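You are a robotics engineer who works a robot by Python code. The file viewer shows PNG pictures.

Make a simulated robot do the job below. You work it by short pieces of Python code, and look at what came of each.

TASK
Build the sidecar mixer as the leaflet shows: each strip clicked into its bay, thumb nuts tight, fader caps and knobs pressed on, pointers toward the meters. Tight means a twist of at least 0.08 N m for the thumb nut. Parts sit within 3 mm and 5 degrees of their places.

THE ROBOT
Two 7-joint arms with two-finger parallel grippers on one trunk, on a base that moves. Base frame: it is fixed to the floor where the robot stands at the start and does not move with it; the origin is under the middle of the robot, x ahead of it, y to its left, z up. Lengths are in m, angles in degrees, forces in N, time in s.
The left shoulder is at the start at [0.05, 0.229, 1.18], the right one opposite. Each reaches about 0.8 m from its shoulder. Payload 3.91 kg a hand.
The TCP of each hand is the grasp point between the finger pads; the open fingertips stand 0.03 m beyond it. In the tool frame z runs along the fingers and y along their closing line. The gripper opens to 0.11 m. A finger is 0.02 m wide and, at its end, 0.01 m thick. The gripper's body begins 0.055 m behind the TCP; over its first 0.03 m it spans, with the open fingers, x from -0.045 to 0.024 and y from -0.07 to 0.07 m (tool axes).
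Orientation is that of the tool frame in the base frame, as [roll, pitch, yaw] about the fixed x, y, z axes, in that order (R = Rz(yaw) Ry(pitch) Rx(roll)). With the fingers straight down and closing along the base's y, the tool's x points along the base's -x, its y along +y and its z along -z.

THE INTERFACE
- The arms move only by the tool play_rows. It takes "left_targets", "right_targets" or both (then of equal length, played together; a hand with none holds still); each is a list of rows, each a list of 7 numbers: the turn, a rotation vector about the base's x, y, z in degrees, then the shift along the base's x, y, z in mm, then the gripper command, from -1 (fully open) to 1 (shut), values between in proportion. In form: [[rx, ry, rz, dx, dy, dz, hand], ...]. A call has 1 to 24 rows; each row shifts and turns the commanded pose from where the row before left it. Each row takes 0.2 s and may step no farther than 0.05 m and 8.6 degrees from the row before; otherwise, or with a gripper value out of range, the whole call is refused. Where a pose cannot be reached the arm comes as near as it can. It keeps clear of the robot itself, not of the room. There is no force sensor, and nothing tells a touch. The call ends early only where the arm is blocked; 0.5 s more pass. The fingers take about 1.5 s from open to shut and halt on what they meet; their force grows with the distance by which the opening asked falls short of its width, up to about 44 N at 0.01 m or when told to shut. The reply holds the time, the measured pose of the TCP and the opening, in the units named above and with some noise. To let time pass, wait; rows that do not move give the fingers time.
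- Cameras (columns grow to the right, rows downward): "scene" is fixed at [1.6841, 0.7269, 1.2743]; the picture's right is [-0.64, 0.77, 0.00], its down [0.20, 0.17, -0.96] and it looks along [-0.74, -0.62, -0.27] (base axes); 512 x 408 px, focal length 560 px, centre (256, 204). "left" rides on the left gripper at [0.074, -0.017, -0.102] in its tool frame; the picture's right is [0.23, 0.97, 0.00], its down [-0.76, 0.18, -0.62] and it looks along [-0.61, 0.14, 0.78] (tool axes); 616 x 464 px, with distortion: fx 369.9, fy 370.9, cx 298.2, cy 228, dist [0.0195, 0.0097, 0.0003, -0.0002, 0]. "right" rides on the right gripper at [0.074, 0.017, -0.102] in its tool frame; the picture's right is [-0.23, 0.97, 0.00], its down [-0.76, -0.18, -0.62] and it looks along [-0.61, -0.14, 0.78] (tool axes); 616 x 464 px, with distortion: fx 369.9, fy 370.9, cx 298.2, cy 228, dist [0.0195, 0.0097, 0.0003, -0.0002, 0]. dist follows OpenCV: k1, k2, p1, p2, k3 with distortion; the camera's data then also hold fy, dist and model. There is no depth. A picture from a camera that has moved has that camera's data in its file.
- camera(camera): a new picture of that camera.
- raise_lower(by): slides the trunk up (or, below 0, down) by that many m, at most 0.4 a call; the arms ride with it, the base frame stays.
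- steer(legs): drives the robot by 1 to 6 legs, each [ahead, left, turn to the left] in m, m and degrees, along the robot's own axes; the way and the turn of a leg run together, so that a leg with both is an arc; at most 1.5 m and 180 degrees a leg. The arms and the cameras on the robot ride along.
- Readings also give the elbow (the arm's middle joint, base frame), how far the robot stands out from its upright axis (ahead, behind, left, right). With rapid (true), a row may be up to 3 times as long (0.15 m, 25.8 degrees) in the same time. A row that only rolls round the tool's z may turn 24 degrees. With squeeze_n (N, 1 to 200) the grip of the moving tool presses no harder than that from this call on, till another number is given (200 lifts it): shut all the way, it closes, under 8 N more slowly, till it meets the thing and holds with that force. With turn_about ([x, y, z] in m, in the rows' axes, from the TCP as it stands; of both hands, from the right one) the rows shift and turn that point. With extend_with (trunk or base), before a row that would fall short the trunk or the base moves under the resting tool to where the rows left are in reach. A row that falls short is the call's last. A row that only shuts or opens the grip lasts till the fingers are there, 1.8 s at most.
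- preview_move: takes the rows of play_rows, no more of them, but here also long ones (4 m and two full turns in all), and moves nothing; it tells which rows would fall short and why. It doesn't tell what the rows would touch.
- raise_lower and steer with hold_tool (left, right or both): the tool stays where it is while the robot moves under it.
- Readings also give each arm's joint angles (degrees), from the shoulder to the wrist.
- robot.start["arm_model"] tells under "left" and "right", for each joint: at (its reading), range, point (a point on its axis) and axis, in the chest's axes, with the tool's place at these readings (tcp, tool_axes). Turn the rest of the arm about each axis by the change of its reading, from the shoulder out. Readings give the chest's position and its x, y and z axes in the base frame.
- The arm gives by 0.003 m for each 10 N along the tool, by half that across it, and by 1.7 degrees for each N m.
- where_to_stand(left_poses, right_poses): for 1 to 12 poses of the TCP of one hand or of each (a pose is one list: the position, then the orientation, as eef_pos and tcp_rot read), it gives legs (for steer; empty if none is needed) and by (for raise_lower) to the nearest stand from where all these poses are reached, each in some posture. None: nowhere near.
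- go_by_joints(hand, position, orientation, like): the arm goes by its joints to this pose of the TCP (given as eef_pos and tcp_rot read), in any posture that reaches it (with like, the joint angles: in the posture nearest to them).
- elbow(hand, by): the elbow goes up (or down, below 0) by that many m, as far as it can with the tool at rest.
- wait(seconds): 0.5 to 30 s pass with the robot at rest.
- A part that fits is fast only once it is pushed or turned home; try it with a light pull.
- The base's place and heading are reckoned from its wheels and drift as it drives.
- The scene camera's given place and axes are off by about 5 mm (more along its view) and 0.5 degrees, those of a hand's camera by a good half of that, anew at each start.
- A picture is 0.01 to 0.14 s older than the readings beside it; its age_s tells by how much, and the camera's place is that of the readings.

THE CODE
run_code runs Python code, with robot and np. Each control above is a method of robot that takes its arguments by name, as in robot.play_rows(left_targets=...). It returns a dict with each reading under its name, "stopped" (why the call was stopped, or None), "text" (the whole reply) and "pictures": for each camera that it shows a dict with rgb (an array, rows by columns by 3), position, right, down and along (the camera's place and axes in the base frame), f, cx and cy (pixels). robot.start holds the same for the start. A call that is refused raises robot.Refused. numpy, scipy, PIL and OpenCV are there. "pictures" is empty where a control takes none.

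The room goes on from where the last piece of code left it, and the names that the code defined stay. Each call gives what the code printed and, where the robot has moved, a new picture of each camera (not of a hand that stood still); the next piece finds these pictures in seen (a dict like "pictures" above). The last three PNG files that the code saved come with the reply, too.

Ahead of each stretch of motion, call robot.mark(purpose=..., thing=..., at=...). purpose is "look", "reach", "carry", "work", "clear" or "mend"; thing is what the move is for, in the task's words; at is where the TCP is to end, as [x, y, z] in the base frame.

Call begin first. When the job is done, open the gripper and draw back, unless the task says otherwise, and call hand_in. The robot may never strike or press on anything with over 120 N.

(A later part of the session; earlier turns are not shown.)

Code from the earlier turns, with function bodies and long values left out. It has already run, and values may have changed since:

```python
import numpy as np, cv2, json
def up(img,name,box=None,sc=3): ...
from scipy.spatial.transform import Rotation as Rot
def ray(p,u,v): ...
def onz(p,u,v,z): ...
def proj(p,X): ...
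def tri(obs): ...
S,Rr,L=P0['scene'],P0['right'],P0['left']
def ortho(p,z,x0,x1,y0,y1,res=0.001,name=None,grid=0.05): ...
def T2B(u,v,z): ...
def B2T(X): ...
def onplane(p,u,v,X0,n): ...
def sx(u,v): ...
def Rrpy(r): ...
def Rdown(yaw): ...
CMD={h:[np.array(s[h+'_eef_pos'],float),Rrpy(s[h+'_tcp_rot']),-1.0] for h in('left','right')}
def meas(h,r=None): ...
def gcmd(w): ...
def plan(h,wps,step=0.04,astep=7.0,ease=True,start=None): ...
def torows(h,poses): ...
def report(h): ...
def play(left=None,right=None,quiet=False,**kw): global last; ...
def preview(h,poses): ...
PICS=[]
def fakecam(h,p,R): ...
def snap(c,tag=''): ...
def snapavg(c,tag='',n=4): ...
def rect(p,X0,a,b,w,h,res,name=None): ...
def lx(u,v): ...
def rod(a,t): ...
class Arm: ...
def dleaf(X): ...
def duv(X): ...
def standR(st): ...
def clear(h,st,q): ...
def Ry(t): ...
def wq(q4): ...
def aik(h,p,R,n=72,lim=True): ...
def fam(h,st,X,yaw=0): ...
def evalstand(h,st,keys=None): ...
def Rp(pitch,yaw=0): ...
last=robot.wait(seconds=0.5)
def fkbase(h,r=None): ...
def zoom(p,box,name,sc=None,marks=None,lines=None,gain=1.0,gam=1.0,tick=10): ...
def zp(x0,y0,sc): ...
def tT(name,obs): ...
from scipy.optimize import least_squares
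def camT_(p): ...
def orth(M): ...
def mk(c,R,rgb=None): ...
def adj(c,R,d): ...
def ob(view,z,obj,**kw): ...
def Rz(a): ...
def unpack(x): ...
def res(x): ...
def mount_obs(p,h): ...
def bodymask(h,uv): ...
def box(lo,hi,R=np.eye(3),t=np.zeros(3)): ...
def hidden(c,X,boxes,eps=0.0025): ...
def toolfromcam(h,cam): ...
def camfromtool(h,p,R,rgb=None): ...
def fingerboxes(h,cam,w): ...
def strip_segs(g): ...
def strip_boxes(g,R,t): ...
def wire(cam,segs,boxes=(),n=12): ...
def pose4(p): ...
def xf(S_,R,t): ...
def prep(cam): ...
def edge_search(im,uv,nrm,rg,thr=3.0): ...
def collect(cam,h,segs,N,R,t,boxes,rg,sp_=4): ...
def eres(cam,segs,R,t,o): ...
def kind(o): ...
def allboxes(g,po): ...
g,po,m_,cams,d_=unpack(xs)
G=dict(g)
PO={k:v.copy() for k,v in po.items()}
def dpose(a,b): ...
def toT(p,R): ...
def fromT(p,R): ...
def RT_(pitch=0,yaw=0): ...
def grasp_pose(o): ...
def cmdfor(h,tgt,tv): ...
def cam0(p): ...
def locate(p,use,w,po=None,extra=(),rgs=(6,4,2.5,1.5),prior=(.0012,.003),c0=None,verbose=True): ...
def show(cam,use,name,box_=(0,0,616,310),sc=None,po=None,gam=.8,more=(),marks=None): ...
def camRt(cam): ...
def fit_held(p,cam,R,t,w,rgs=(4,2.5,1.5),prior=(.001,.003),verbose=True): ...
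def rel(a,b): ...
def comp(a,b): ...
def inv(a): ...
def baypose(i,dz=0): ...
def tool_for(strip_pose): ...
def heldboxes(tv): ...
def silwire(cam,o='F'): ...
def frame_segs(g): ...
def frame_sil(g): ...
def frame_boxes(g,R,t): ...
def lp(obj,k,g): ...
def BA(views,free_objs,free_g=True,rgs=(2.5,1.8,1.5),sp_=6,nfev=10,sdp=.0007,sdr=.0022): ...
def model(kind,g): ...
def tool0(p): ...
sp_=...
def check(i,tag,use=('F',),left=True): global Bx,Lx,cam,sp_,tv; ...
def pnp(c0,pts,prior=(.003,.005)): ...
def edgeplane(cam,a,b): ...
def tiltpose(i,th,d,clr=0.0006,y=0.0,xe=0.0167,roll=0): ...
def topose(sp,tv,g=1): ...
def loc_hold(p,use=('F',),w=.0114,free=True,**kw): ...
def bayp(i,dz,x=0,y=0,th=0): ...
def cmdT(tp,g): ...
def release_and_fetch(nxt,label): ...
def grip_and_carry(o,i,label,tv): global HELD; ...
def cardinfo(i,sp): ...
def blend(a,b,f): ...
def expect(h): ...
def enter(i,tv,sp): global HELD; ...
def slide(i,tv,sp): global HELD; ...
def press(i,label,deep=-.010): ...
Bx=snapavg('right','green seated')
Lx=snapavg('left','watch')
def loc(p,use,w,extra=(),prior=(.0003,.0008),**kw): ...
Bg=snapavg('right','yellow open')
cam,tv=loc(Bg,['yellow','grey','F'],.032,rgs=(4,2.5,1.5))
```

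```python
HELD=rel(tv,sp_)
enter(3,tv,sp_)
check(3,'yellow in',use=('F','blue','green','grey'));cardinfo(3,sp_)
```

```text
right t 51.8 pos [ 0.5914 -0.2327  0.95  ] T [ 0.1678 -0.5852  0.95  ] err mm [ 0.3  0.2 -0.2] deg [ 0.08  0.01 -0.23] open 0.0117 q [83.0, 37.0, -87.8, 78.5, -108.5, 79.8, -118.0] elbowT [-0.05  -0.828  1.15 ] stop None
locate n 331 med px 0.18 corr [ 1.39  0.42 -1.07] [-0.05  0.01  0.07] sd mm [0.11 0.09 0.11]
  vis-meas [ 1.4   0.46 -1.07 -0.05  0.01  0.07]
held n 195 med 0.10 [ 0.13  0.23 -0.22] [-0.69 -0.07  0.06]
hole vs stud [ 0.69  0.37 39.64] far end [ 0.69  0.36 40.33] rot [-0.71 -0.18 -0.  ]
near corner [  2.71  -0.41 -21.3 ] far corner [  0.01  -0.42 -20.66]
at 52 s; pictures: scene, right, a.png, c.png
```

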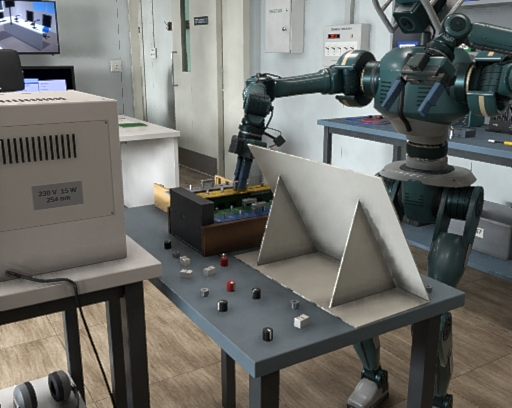

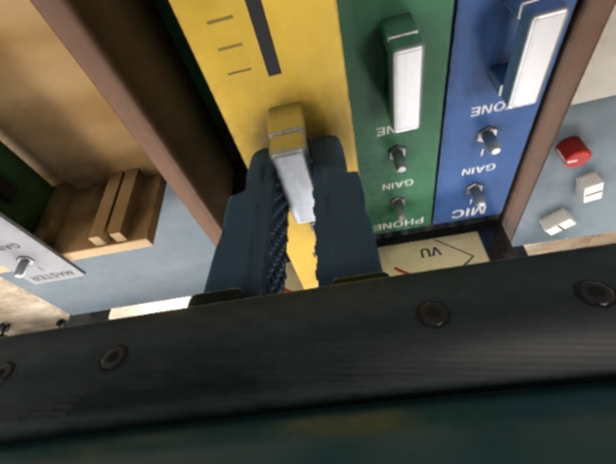

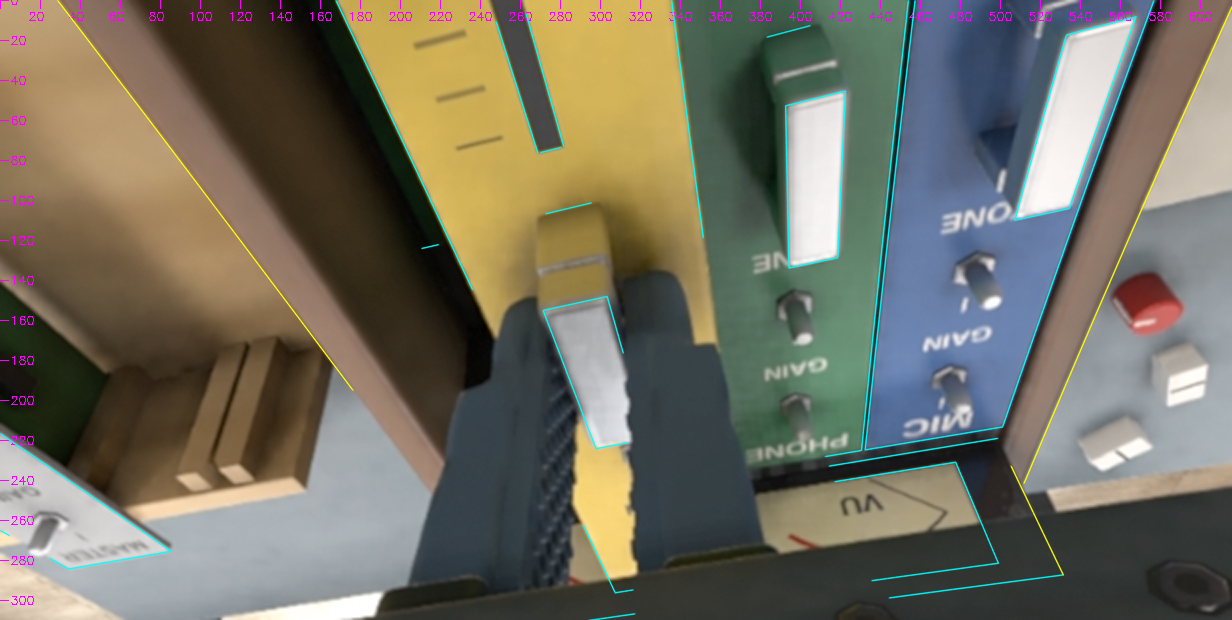

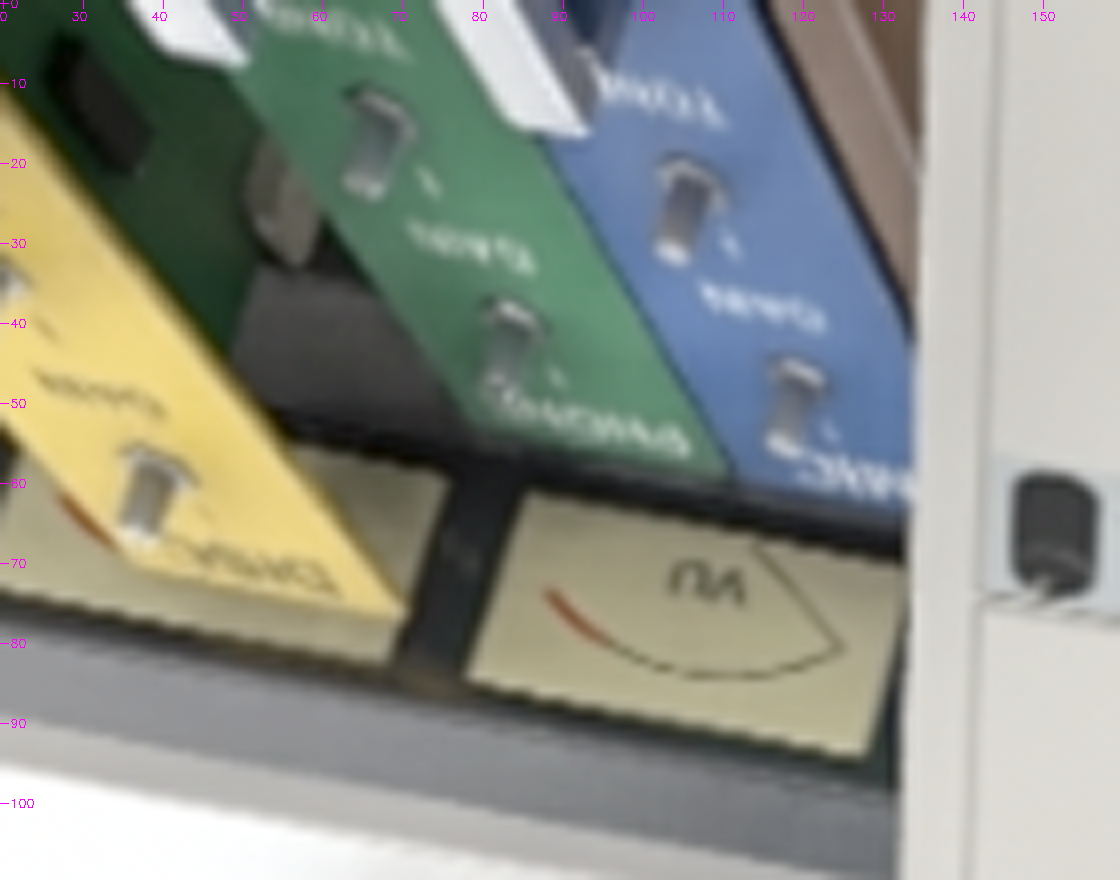

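```python
def slide(i,tv):
    te=blend(expect('right'),blend(tv,tool0(Bx),.3),.6)
    ps=[topose(bayp(i,dz,-.0001,-.0001,0),te) for dz in(.035,.027,.020,.015,.011,.007,.004)]
    play(right=ps)
    p=snapavg('right','low');cam=camfromtool('right',*tool0(p),p['rgb']);t,R=comp(tool0(p),HELD);R2,t2_=fit_held(p,cam,R,t,.0117,rgs=(5,3,1.5),prior=(.001,.02))
    piv=abs(np.degrees(Rot.from_matrix(R.T@R2).as_rotvec()[1]));load=(meas('right')[0]-CMD['right'][0])[2]
    return piv<.7 and load<.0022
if slide(3,tv): print(press(3,'yellow DISC strip'))
Bx=snapavg('right','yellow seated');zoom(Bx,(150,0,616,290),'a.png',sc=3,gam=.8)
Lx=snapavg('left','watch');zoom(Lx,(0,0,160,110),'c.png',sc=7,gam=.7)
```

```text
right t 53.4 pos [ 0.5925 -0.2323  0.9141] T [ 0.1687 -0.5845  0.9141] err mm [1.1 0.7 0.8] deg [ 0.03  0.21 -0.17] open 0.0117 q [79.8, 36.0, -89.0, 76.3, -110.0, 76.2, -118.1] elbowT [-0.054 -0.827  1.134] stop None
held n 194 med 0.12 [ 0.17  0.31 -0.26] [-0.95 -0.06  0.07]
pressed: height 1.3 [-1.1915  1.2723 11.3106] [-0.0027, 0.0004, 1.1823]
pulled: height 1.3 [-1.1915  1.2723 -2.8   ] [-0.0002, -0.0003, 1.181]
True
at 55 s; pictures: scene, right, a.png, c.png
```

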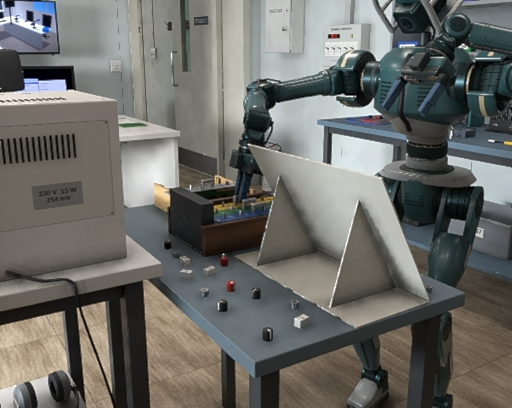

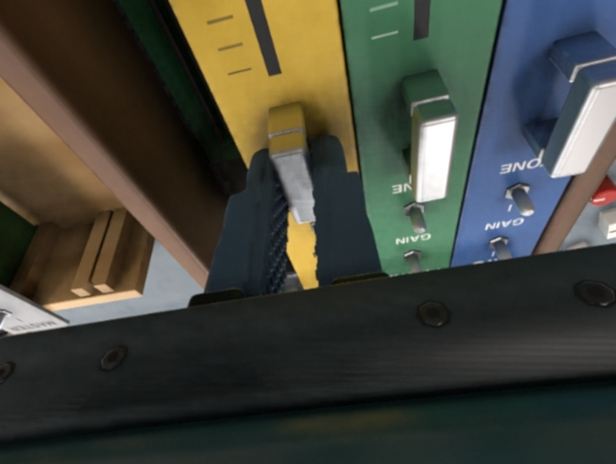

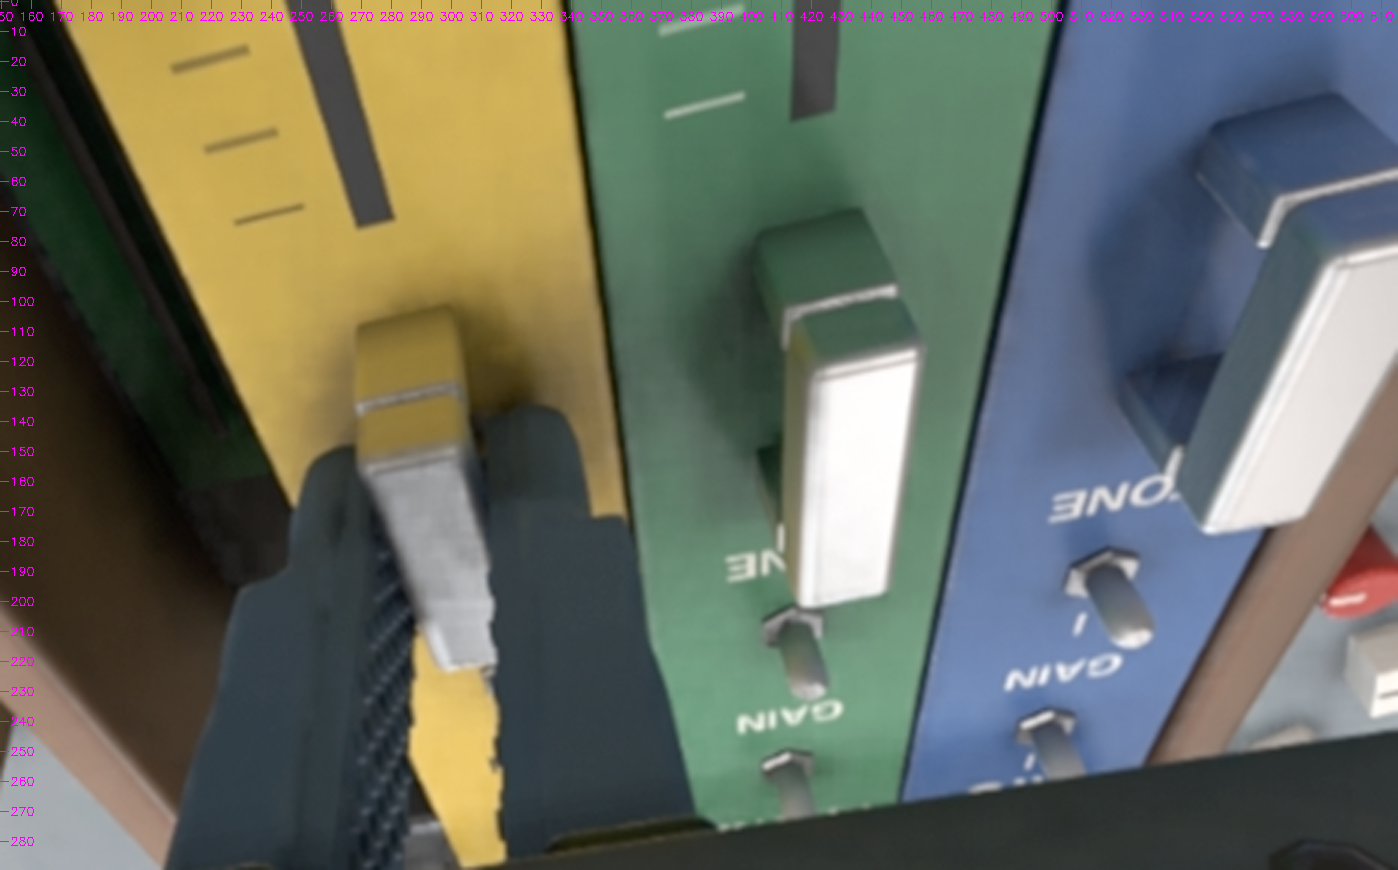

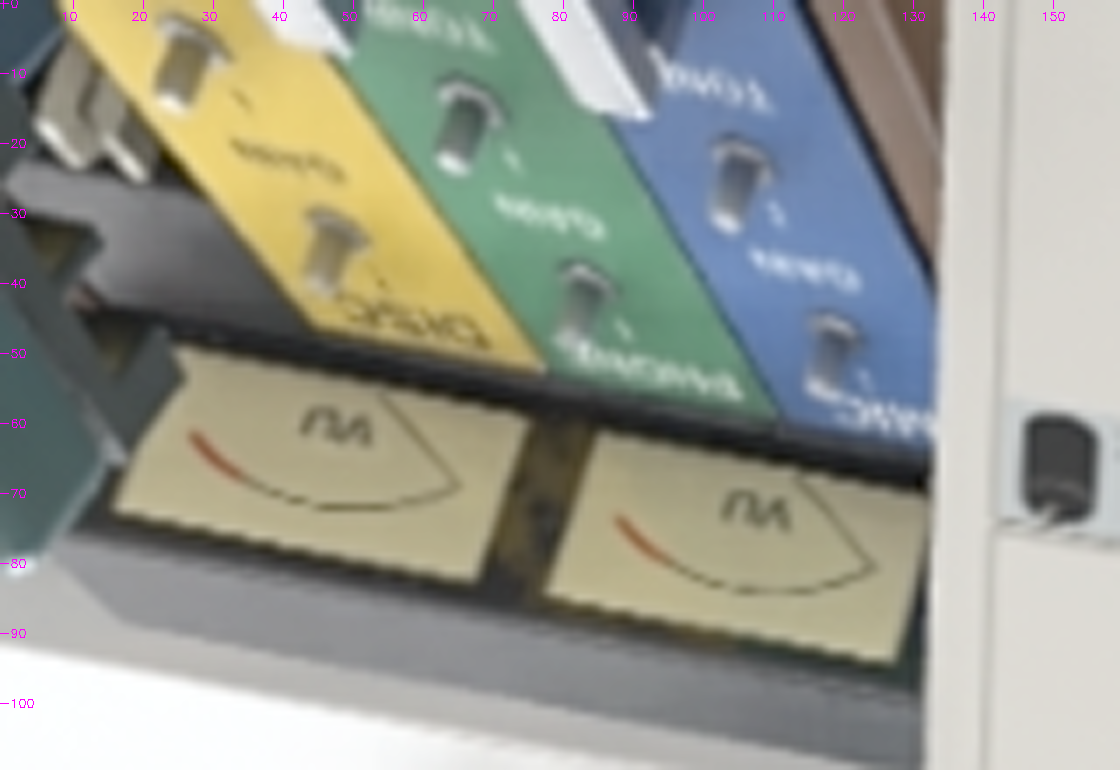

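```python
PO['yellow']=np.r_[baypose(3,.0008)[0],PO['F'][3]]
release_and_fetch('grey','grey MASTER strip')
Bg=snapavg('right','grey open');cam,tv=loc(Bg,['grey'],.032,rgs=(4,2.5,1.5));e=dpose(tv,grasp_pose('grey'));print('vis-gp',e)
if np.abs(e[:3]).max()<2.2:
    grip_and_carry('grey',4,'grey MASTER strip',tv)
    check(4,'grey hover',use=('F','blue','green','yellow'));cardinfo(4,sp_);cardinfo(4,comp(tool0(Bx),rel(tv,sp_)))
```

```text
right t 58.6 pos [ 0.5122 -0.4335  0.9109] T [ 0.1534 -0.8006  0.9109] err mm [-0.5  0.4  0.3] deg [0.03 0.09 0.05] open 0.0317 q [75.7, 67.0, -86.8, 88.2, -105.7, 68.8, -136.8] elbowT [-0.134 -0.969  1.146] stop None
locate n 182 med px 0.12 corr [-0.05  0.44 -0.46] [-0. -0.  0.] sd mm [0.05 0.08 0.21]
  vis-meas [-0.05  0.44 -0.45 -0.   -0.    0.  ]
vis-gp [-0.72  1.03  0.02 -0.    0.1   0.05]
opening 0.0115
right t 62.3 pos [ 0.5703 -0.2735  0.9854] T [ 0.1601 -0.6305  0.9854] err mm [ 0.3  0.3 -0.1] deg [-0.11  0.25 -0.17] open 0.0115 q [85.5, 46.8, -86.3, 89.1, -109.7, 81.5, -117.7] elbowT [-0.07  -0.879  1.164] stop None
locate n 460 med px 0.30 corr [ 0.51 -1.62  0.71] [0.04 0.13 0.02] sd mm [0.11 0.23 0.16]
  vis-meas [ 0.36 -1.55  0.48  0.04  0.13  0.02]
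held n 216 med 0.15 [-0.46 -0.18  0.65] [ 0.29 -0.01  0.1 ]
hole vs stud [-4.94 -0.86 69.53] far end [-5.39 -1.02 83.66] rot [ 0.13 -3.68 -0.04]
near corner [ 0.89 -0.73  9.69] far corner [-2.23 -0.88 22.83]
near corner [0.74 0.77 8.99] far corner [-2.42  0.58 22.58]
at 62 s; pictures: scene, right, a.png, c.png
```

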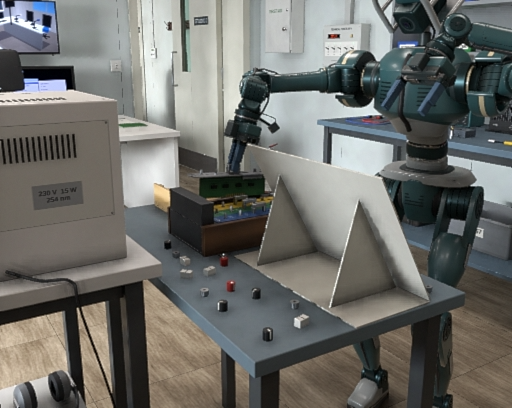

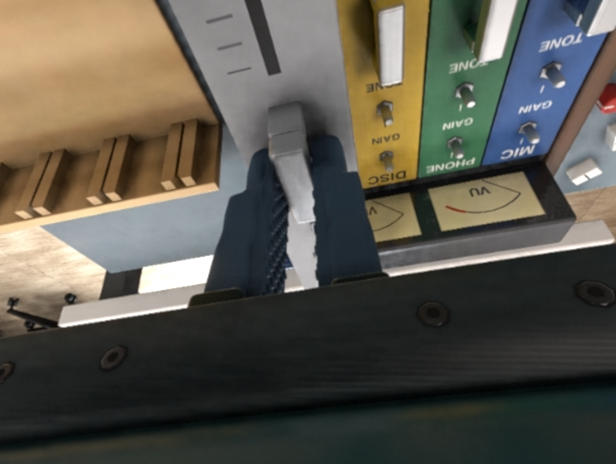

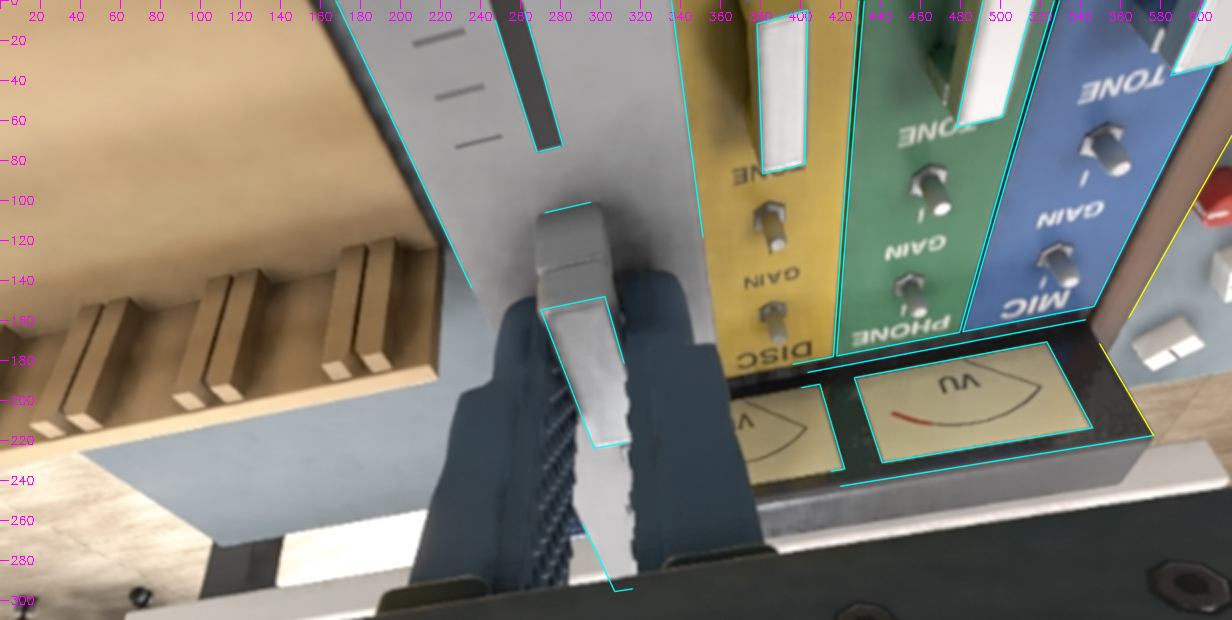

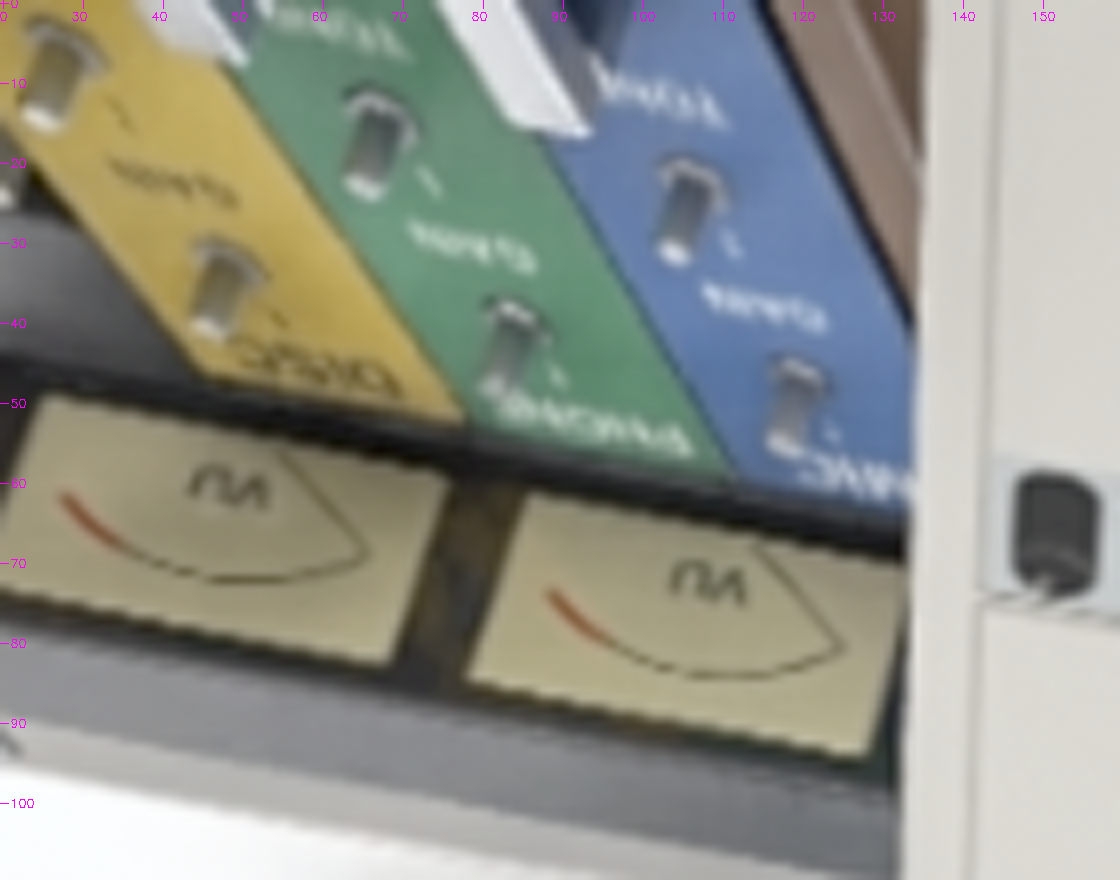

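```python
h_=rel(tv,sp_);HELD=(h_[0],blend(HELD,h_,.5)[1]);sp_=comp(tv,HELD)
enter(4,tv,sp_)
check(4,'grey in',use=('F','blue','green','yellow'),left=False);cardinfo(4,sp_)
r_=rel(baypose(4),sp_)
if abs(np.degrees(Rot.from_matrix(r_[1]).as_rotvec()[1]))<.8 and r_[0][2]<.043:
    if slide(4,tv): print(press(4,'grey MASTER strip'))
Bx=snapavg('right','grey seated');zoom(Bx,(150,0,616,290),'a.png',sc=3,gam=.8)
```

```text
right t 64.1 pos [ 0.5775 -0.2758  0.9509] T [ 0.1676 -0.6305  0.9509] err mm [ 1.1 -0.2  1.1] deg [-0.33  0.04 -0.23] open 0.0115 q [82.4, 44.2, -87.0, 83.2, -108.4, 79.3, -120.6] elbowT [-0.064 -0.868  1.153] stop None
locate n 398 med px 0.19 corr [-0.19  0.08 -0.83] [-0.05  0.07  0.21] sd mm [0.11 0.2  0.17]
  vis-meas [-0.21  0.36 -0.92 -0.05  0.07  0.21]
held n 194 med 0.14 [ 0.12  0.28 -0.24] [-0.83 -0.14  0.06]
hole vs stud [-0.18  0.56 40.13] far end [-0.19  1.02 41.6 ] rot [-1.12 -0.38  0.12]
near corner [  2.06  -0.64 -20.75] far corner [ -0.65  -0.21 -19.38]
right t 65.8 pos [ 0.5782 -0.2756  0.9129] T [ 0.1682 -0.6301  0.9129] err mm [1.3 0.9 0.3] deg [-0.13  0.13 -0.13] open 0.0115 q [78.9, 43.3, -88.1, 80.9, -110.0, 75.3, -120.8] elbowT [-0.066 -0.864  1.137] stop None
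held n 196 med 0.10 [-0.01  0.32 -0.1 ] [-0.81 -0.17  0.1 ]
pressed: height 1.4 [ 0.5254  1.093  11.3895] [-0.0029, 0.0003, 1.1815]
pulled: height 1.4 [ 0.5254  1.093  -2.8   ] [-0.0001, -0.0002, 1.1803]
True
at 68 s; pictures: scene, right, a.png
```

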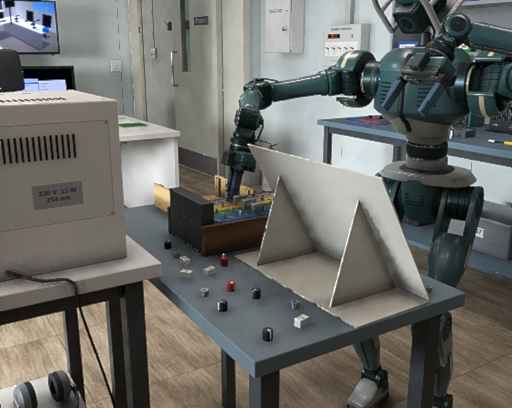

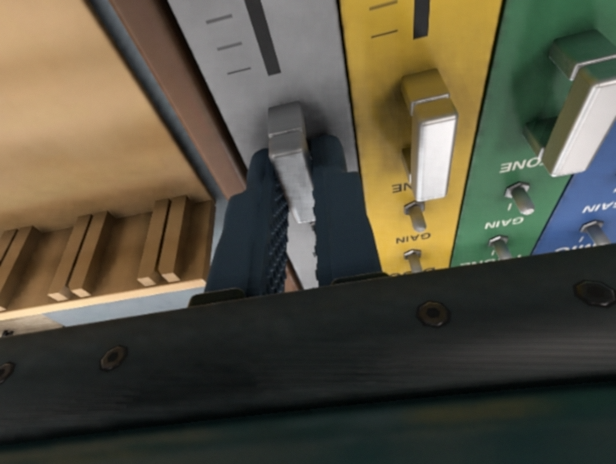

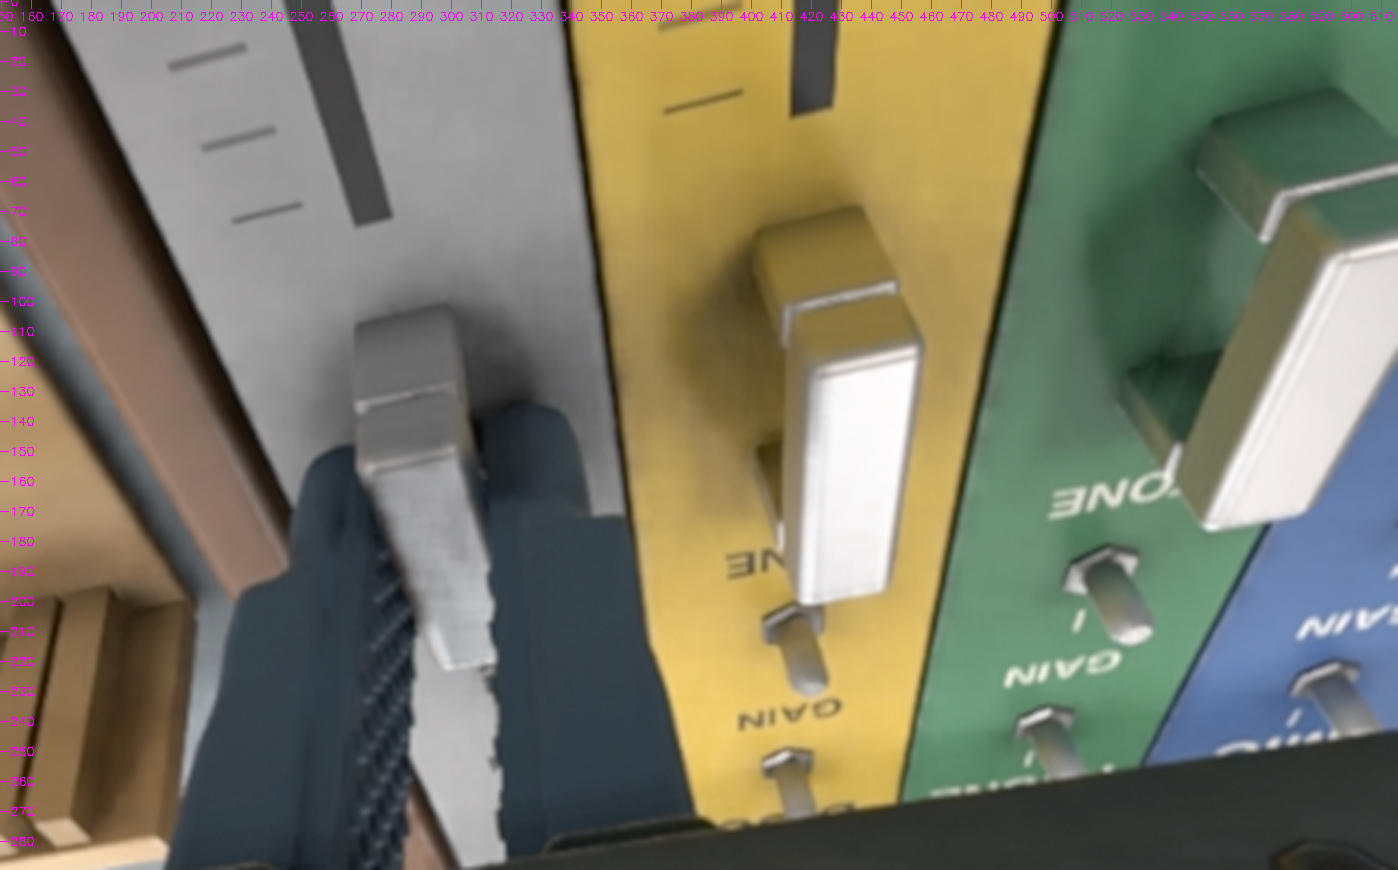

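```python
PO['grey']=np.r_[baypose(4,.0008)[0],PO['F'][3]]
def pic(tag): return [p for p in PICS if p['tag']==tag][-1]
for tag in('green hover','blue hover','yellow in','green in','blue mouth'): print(tag,'fit' in pic(tag))
Sx=snapavg('scene','parts',12)
zoom(Sx,(155,232,320,350),'a.png',sc=9,gam=.8)
zoom(pic('green hover'),(440,90,616,220),'b.png',sc=8,gam=.9)
zoom(pic('blue hover'),(350,95,500,230),'c.png',sc=8,gam=.9)
```

```text
green hover True
blue hover True
yellow in True
green in True
blue mouth True
at 68 s; pictures: a.png, b.png, c.png
```

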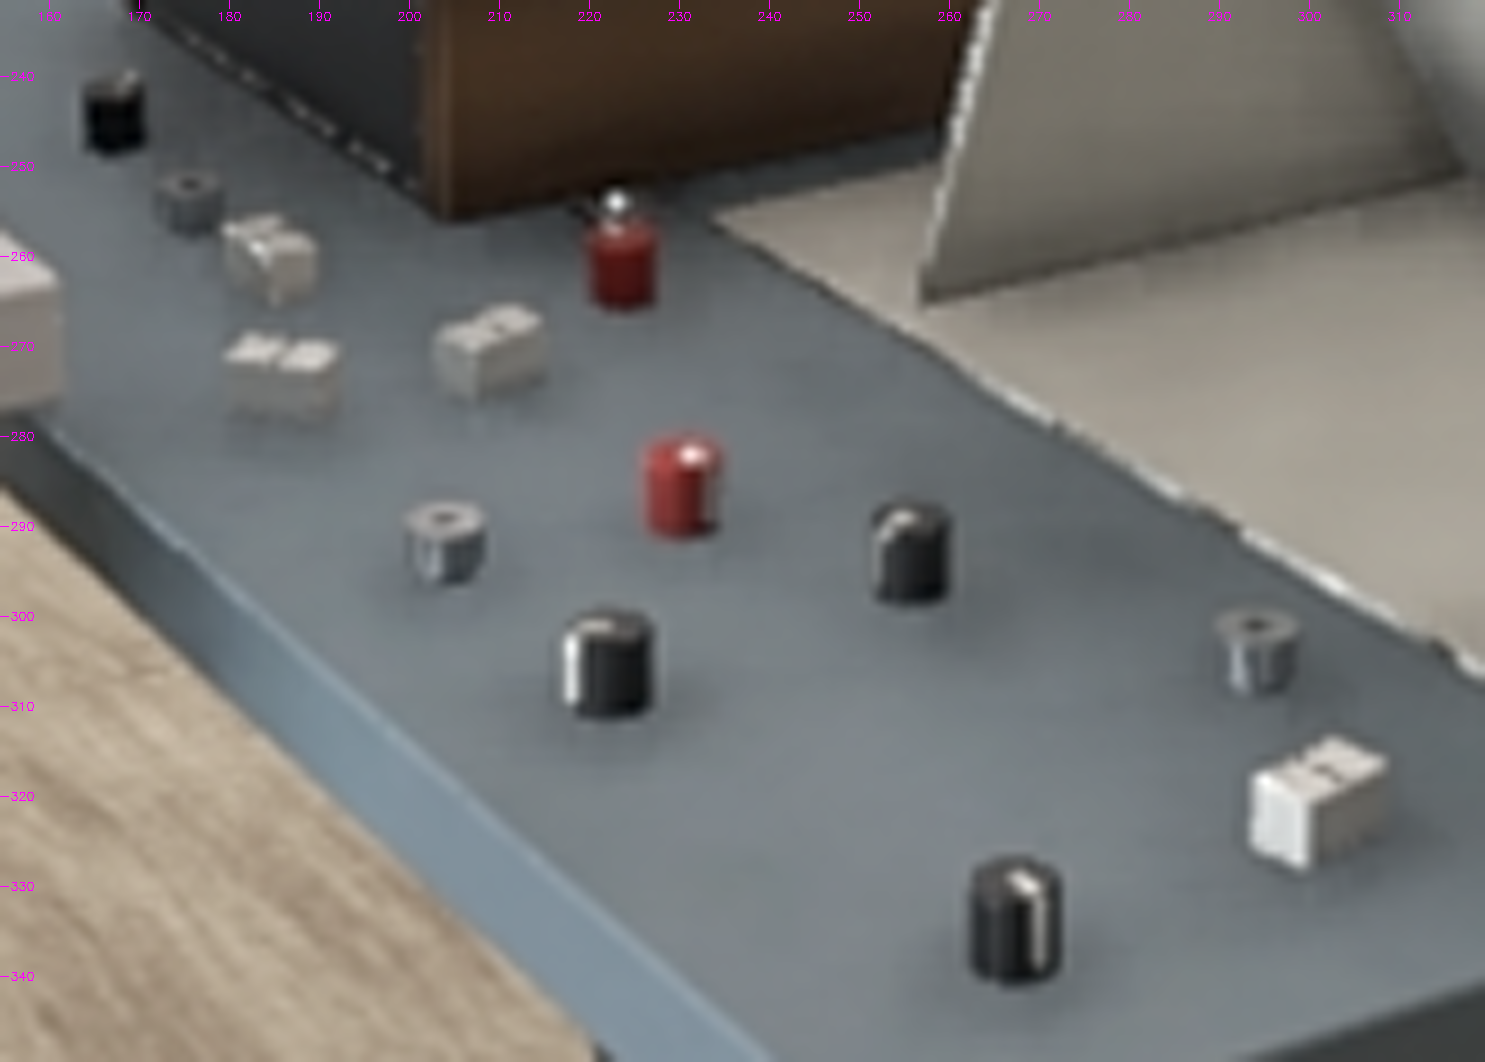

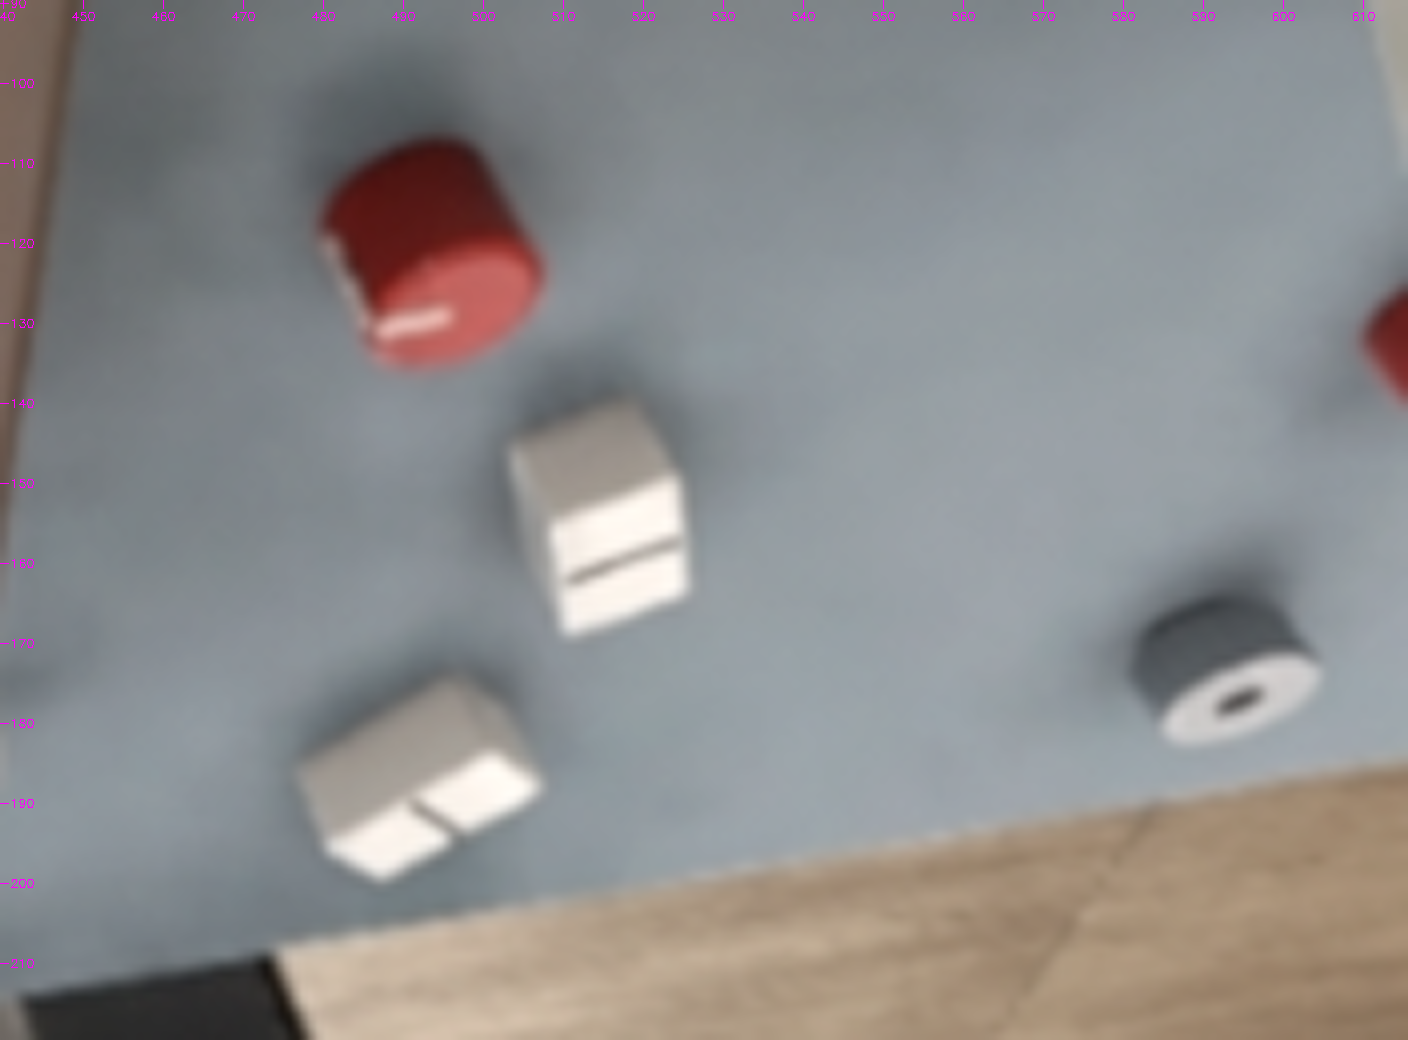

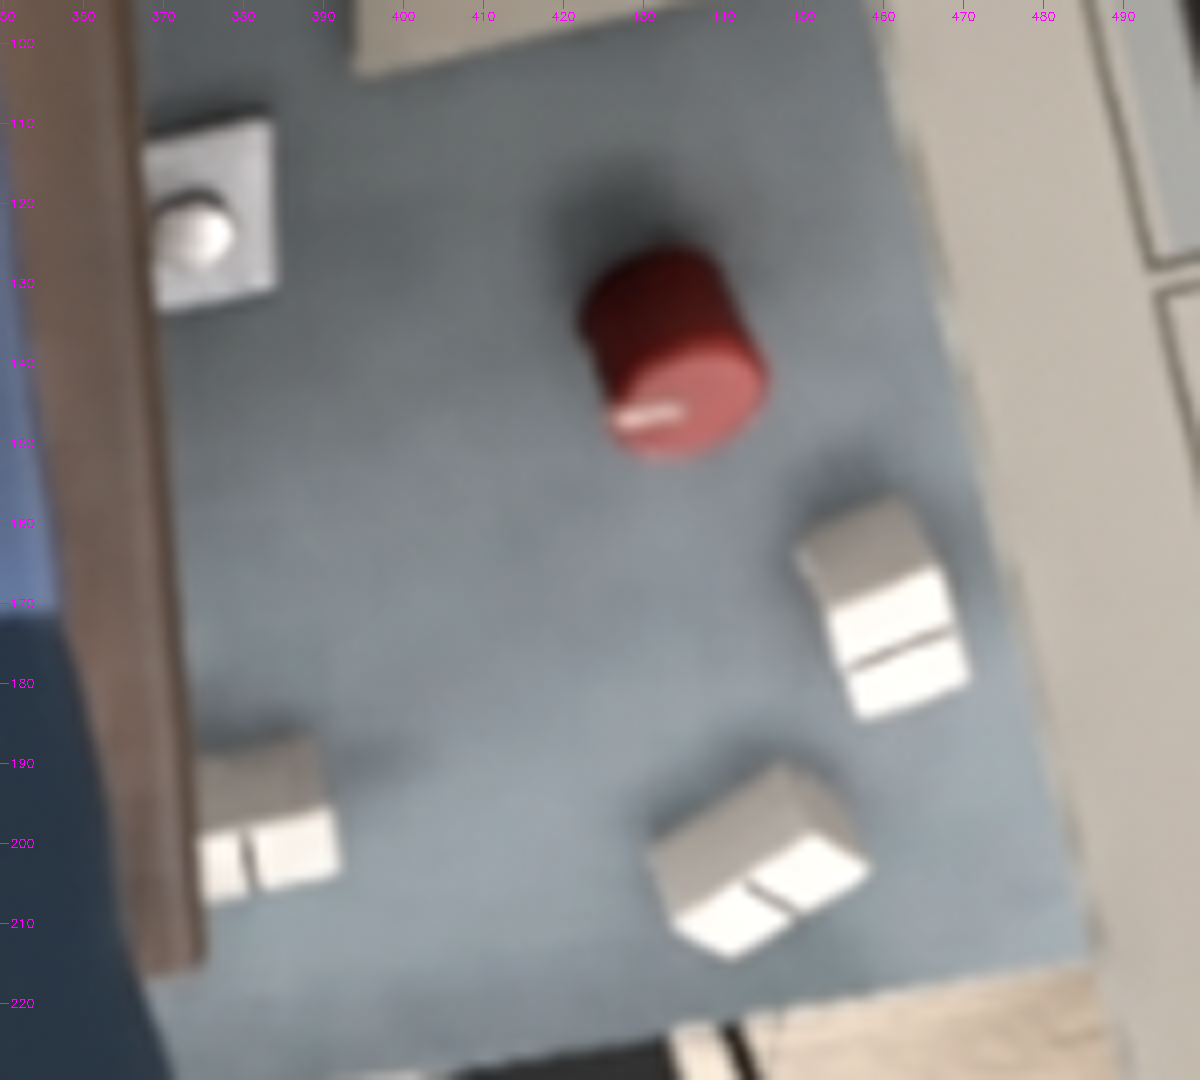

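```python
cg=pic('green hover')['fit'];cb=pic('blue hover')['fit']
zg=zp(440,90,8);zb=zp(350,95,8);zs_=zp(155,232,9);zs2=zp(150,120,7)
Rf,tf=pose4(PO['F']);Rg,tg_=pose4(po['green']);
PG=np.array([0.033,-0.9229,0.874,np.radians(-1.1)]);PY=np.array([0.0364,-0.737,0.8742,np.radians(-1.17)]);PGr=np.array([0.0351,-0.7988,0.8744,np.radians(-1.15)])
def sl(P_,k): R,t=pose4(P_);return t+R@np.array(lp('s',k,G))
known=[(sl(PG,'gain'),zs2(76,415)),(sl(PG,'tone'),zs2(167,405)),(sl(PY,'gain'),zs2(347,487)),(sl(PGr,'gain'),zs2(284,455)),(tf+Rf@[G['r2'],G['W'],G['bt']],zs2(444,577))]
shared={'red_a':[(cg,zg(460,312)),(cb,zb(692,407)),('S',zs_(624,232))],'cap_c':[(cg,zg(622,561)),(cb,zb(897,650)),('S',zs_(491,325))],'cap_b':[(cg,zg(435,818)),(cb,zb(771,898)),('S',zs_(283,352))],
        'cap_a':[(cb,zb(249,860)),('S',zs_(270,232))],'nut_b':[(cg,zg(1240,701)),('S',zs_(446,518))],'base':[(cb,zb(358,76)),('S',zs_(713,218))],
        'nut_d':[(mk(*adj(*camRt(camfromtool('left',*tool0(L))),np.array([0,0,-.005,0,0,0]))),(409,209.5)),('S',zs_(0,0))]}
del shared['nut_d']
cS,RS=camT_(S);RS=orth(RS)
def scam(x): c,R=adj(cS,RS,x);return dict(position=c,right=R[:,0],down=R[:,1],along=R[:,2],f=560.5,cx=256.,cy=204.)
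names=list(shared);X0=[tri([(scam(np.zeros(6)) if isinstance(c,str) else c,*q) for c,q in shared[k]])[0] for k in names]
def f(x):
    sc=scam(x[:6]);r=[x[:6]/np.r_[.005,.005,.008,.009,.009,.009]]+[(proj(sc,X)[0]-q)/.4 for X,q in known]
    for i,k in enumerate(names): r+=[(proj(sc if isinstance(c,str) else c,x[6+3*i:9+3*i])[0]-q)/.4 for c,q in shared[k]]
    return np.concatenate(r)
so=least_squares(f,np.r_[np.zeros(6),np.ravel(X0)],x_scale=.001);print(so.x[:3]*1000,np.degrees(so.x[3:6]),np.abs(so.fun[6:]).max());SC=scam(so.x[:6])
for i,k in enumerate(names): print(k,so.x[6+3*i:9+3*i])
tops={'black_a':(115,84),'nut_a':(189,185),'cap_a':(270,232),'cap_b':(283,352),'cap_c':(491,325),'red_a':(624,232),'red_b':(683,452),'nut_b':(446,518),'black_b':(912,515),'black_c':(609,625),'nut_c':(1256,625),'cap_d':(1320,764),'black_d':(1016,876)}
ZT={'bla':.818,'red':.818,'nut':.812,'cap':.814}
for k,q in tops.items(): print(k,onz(SC,*zs_(*q),ZT[k[:3]]))
for nm,q,z_ in(('cheek back bottom',zs_(450,222),.8),('table far-left',sx(541,930),.8),('table near-left',sx(1378,648),.8),('base far-left',sx(945,792),.802),('rib1 foot',sx(843,710),.802),('rib2 foot',sx(549,542),.802),('leaf bottom-left',sx(1238,686),.801)):
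    print(nm,onz(SC,*q,z_))
for nm,q,v_ in(('top-left',sx(1050,193),-.003),('top-right',sx(514,60),-.426),('rib1 top',sx(957,281),-.087),('rib2 top',sx(641,182),-.342),('bridge back top',zs2(365,594),-.473)):
    print(nm,onplane(SC,*q,np.array([0,v_,0]),np.array([0,1.,0])))
for k,(cm,zz,qs) in {'cap_c':(cg,zg,[(550,522),(678,474),(690,592),(567,637)]),'cap_b':(cg,zg,[(326,850),(495,750),(545,787),(380,882)])}.items():
    X=np.array([onz(cm,*zz(*q),so.x[6+3*names.index(k)+2]) for q in qs]);print(k,np.linalg.norm(X-np.roll(X,1,0),axis=1)*1000)
```

```text
[  6.9474   8.2566 -26.0489] [ 0.2352 -0.1932 -0.1592] 20.763346840327586
red_a [ 0.3387 -0.388   0.8112]
cap_c [ 0.394  -0.3573  0.808 ]
cap_b [ 0.4449 -0.3696  0.8073]
cap_a [ 0.4124 -0.4443  0.8072]
nut_b [ 0.4552 -0.2648  0.8063]
base [ 0.2924 -0.4229  0.7949]
black_a [ 0.4113 -0.55    0.818 ]
nut_a [ 0.4207 -0.48    0.812 ]
cap_a [ 0.4196 -0.4318  0.814 ]
cap_b [ 0.4517 -0.3556  0.814 ]
cap_c [ 0.401  -0.3448  0.814 ]
red_a [ 0.3474 -0.3746  0.818 ]
red_b [ 0.4042 -0.2436  0.818 ]
nut_b [ 0.4607 -0.2513  0.812 ]
black_b [ 0.3785 -0.1863  0.818 ]
black_c [ 0.4626 -0.1719  0.818 ]
nut_c [ 0.3394 -0.1106  0.812 ]
cap_d [ 0.369  -0.0479  0.814 ]
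black_d [ 0.4503 -0.0343  0.818 ]
cheek back bottom [ 0.3603 -0.4476  0.8   ]
table far-left [0.5085 0.0188 0.8   ]
table near-left [0.0022 0.0155 0.8   ]
base far-left [0.298  0.0189 0.802 ]
rib1 foot [ 0.2837 -0.0692  0.802 ]
rib2 foot [ 0.2872 -0.3282  0.802 ]
leaf bottom-left [0.1004 0.0105 0.801 ]
top-left [ 0.2348 -0.003   1.0618]
top-right [ 0.2507 -0.426   1.063 ]
rib1 top [ 0.2085 -0.087   0.9997]
rib2 top [ 0.2173 -0.342   1.0018]
bridge back top [ 0.3519 -0.473   0.9215]
cap_c [25.4364 14.2    25.2525 14.3344]
cap_b [14.312  25.505  14.3218 25.0195]
at 68 s; pictures: none, as the robot has not moved
```

```python
known[2]=(sl(PY,'tone'),zs2(347,487));known[3]=(sl(PGr,'tone'),zs2(284,455))
so=least_squares(f,np.r_[np.zeros(6),np.ravel(X0)],x_scale=.001);print(so.x[:3]*1000,np.degrees(so.x[3:6]),np.abs(so.fun[6:]).max());SC=scam(so.x[:6])
for i,k in enumerate(names): print(k,so.x[6+3*i:9+3*i])
ZT={'bla':.8185,'red':.8185,'nut':.813,'cap':.8155}
PARTS={}
for k,q in tops.items(): PARTS[k]=onz(SC,*zs_(*q),ZT[k[:3]]);print(k,PARTS[k])
for nm,q,z_ in(('cheek back bottom',zs_(450,222),.8),('table far-left',sx(541,930),.8),('table near-left',sx(1378,648),.8),('base far-left',sx(945,792),.802),('rib1 foot',sx(843,710),.802),('rib2 foot',sx(549,542),.802),('leaf bottom-left',sx(1238,686),.801)):
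    print(nm,onz(SC,*q,z_))
for nm,q,v_ in(('top-left',sx(1050,193),-.0),('top-right',sx(514,60),-.426),('rib1 top',sx(957,281),-.085),('rib2 top',sx(641,182),-.34),('bridge back top',zs2(365,594),-.473)):
    print(nm,onplane(SC,*q,np.array([0,v_,0]),np.array([0,1.,0])))
for k,(cm,zz,qs) in {'cap_c':(cg,zg,[(550,522),(678,474),(690,592),(567,637)]),'cap_b':(cg,zg,[(326,850),(495,750),(545,787),(380,882)])}.items():
    X=np.array([onz(cm,*zz(*q),so.x[6+3*names.index(k)+2]) for q in qs]);print(k,np.linalg.norm(X-np.roll(X,1,0),axis=1)*1000)
```

```text
[-5.8815  4.3522 -1.8068] [0.1003 0.6192 0.8396] 1.8962598771722128
red_a [ 0.3345 -0.3897  0.8151]
cap_c [ 0.3888 -0.3596  0.8121]
cap_b [ 0.4382 -0.3719  0.812 ]
cap_a [ 0.4053 -0.4448  0.8127]
nut_b [ 0.4494 -0.2688  0.8103]
base [ 0.2887 -0.4235  0.7992]
black_a [ 0.3963 -0.5608  0.8185]
nut_a [ 0.4077 -0.4897  0.813 ]
cap_a [ 0.4083 -0.4401  0.8155]
cap_b [ 0.4414 -0.3654  0.8155]
cap_c [ 0.3922 -0.3523  0.8155]
red_a [ 0.3381 -0.3818  0.8185]
red_b [ 0.3966 -0.2534  0.8185]
nut_b [ 0.4521 -0.2627  0.813 ]
black_b [ 0.373  -0.1953  0.8185]
black_c [ 0.4553 -0.1843  0.8185]
nut_c [ 0.3374 -0.1177  0.813 ]
cap_d [ 0.3682 -0.0556  0.8155]
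black_d [ 0.4465 -0.0466  0.8185]
cheek back bottom [ 0.3483 -0.4572  0.8   ]
table far-left [0.5041 0.003  0.8   ]
table near-left [0.0146 0.0174 0.8   ]
base far-left [0.2991 0.0106 0.802 ]
rib1 foot [ 0.2831 -0.0764  0.802 ]
rib2 foot [ 0.2801 -0.3343  0.802 ]
leaf bottom-left [0.1084 0.009  0.801 ]
top-left [0.2422 0.     1.0599]
top-right [ 0.241  -0.426   1.0605]
rib1 top [ 0.2125 -0.085   0.9984]
rib2 top [ 0.2124 -0.34    1.0002]
bridge back top [ 0.3424 -0.473   0.9231]
cap_c [25.0118 13.963  24.831  14.0951]
cap_b [14.0438 25.027  14.0534 24.5506]
at 68 s; pictures: none, as the robot has not moved
```

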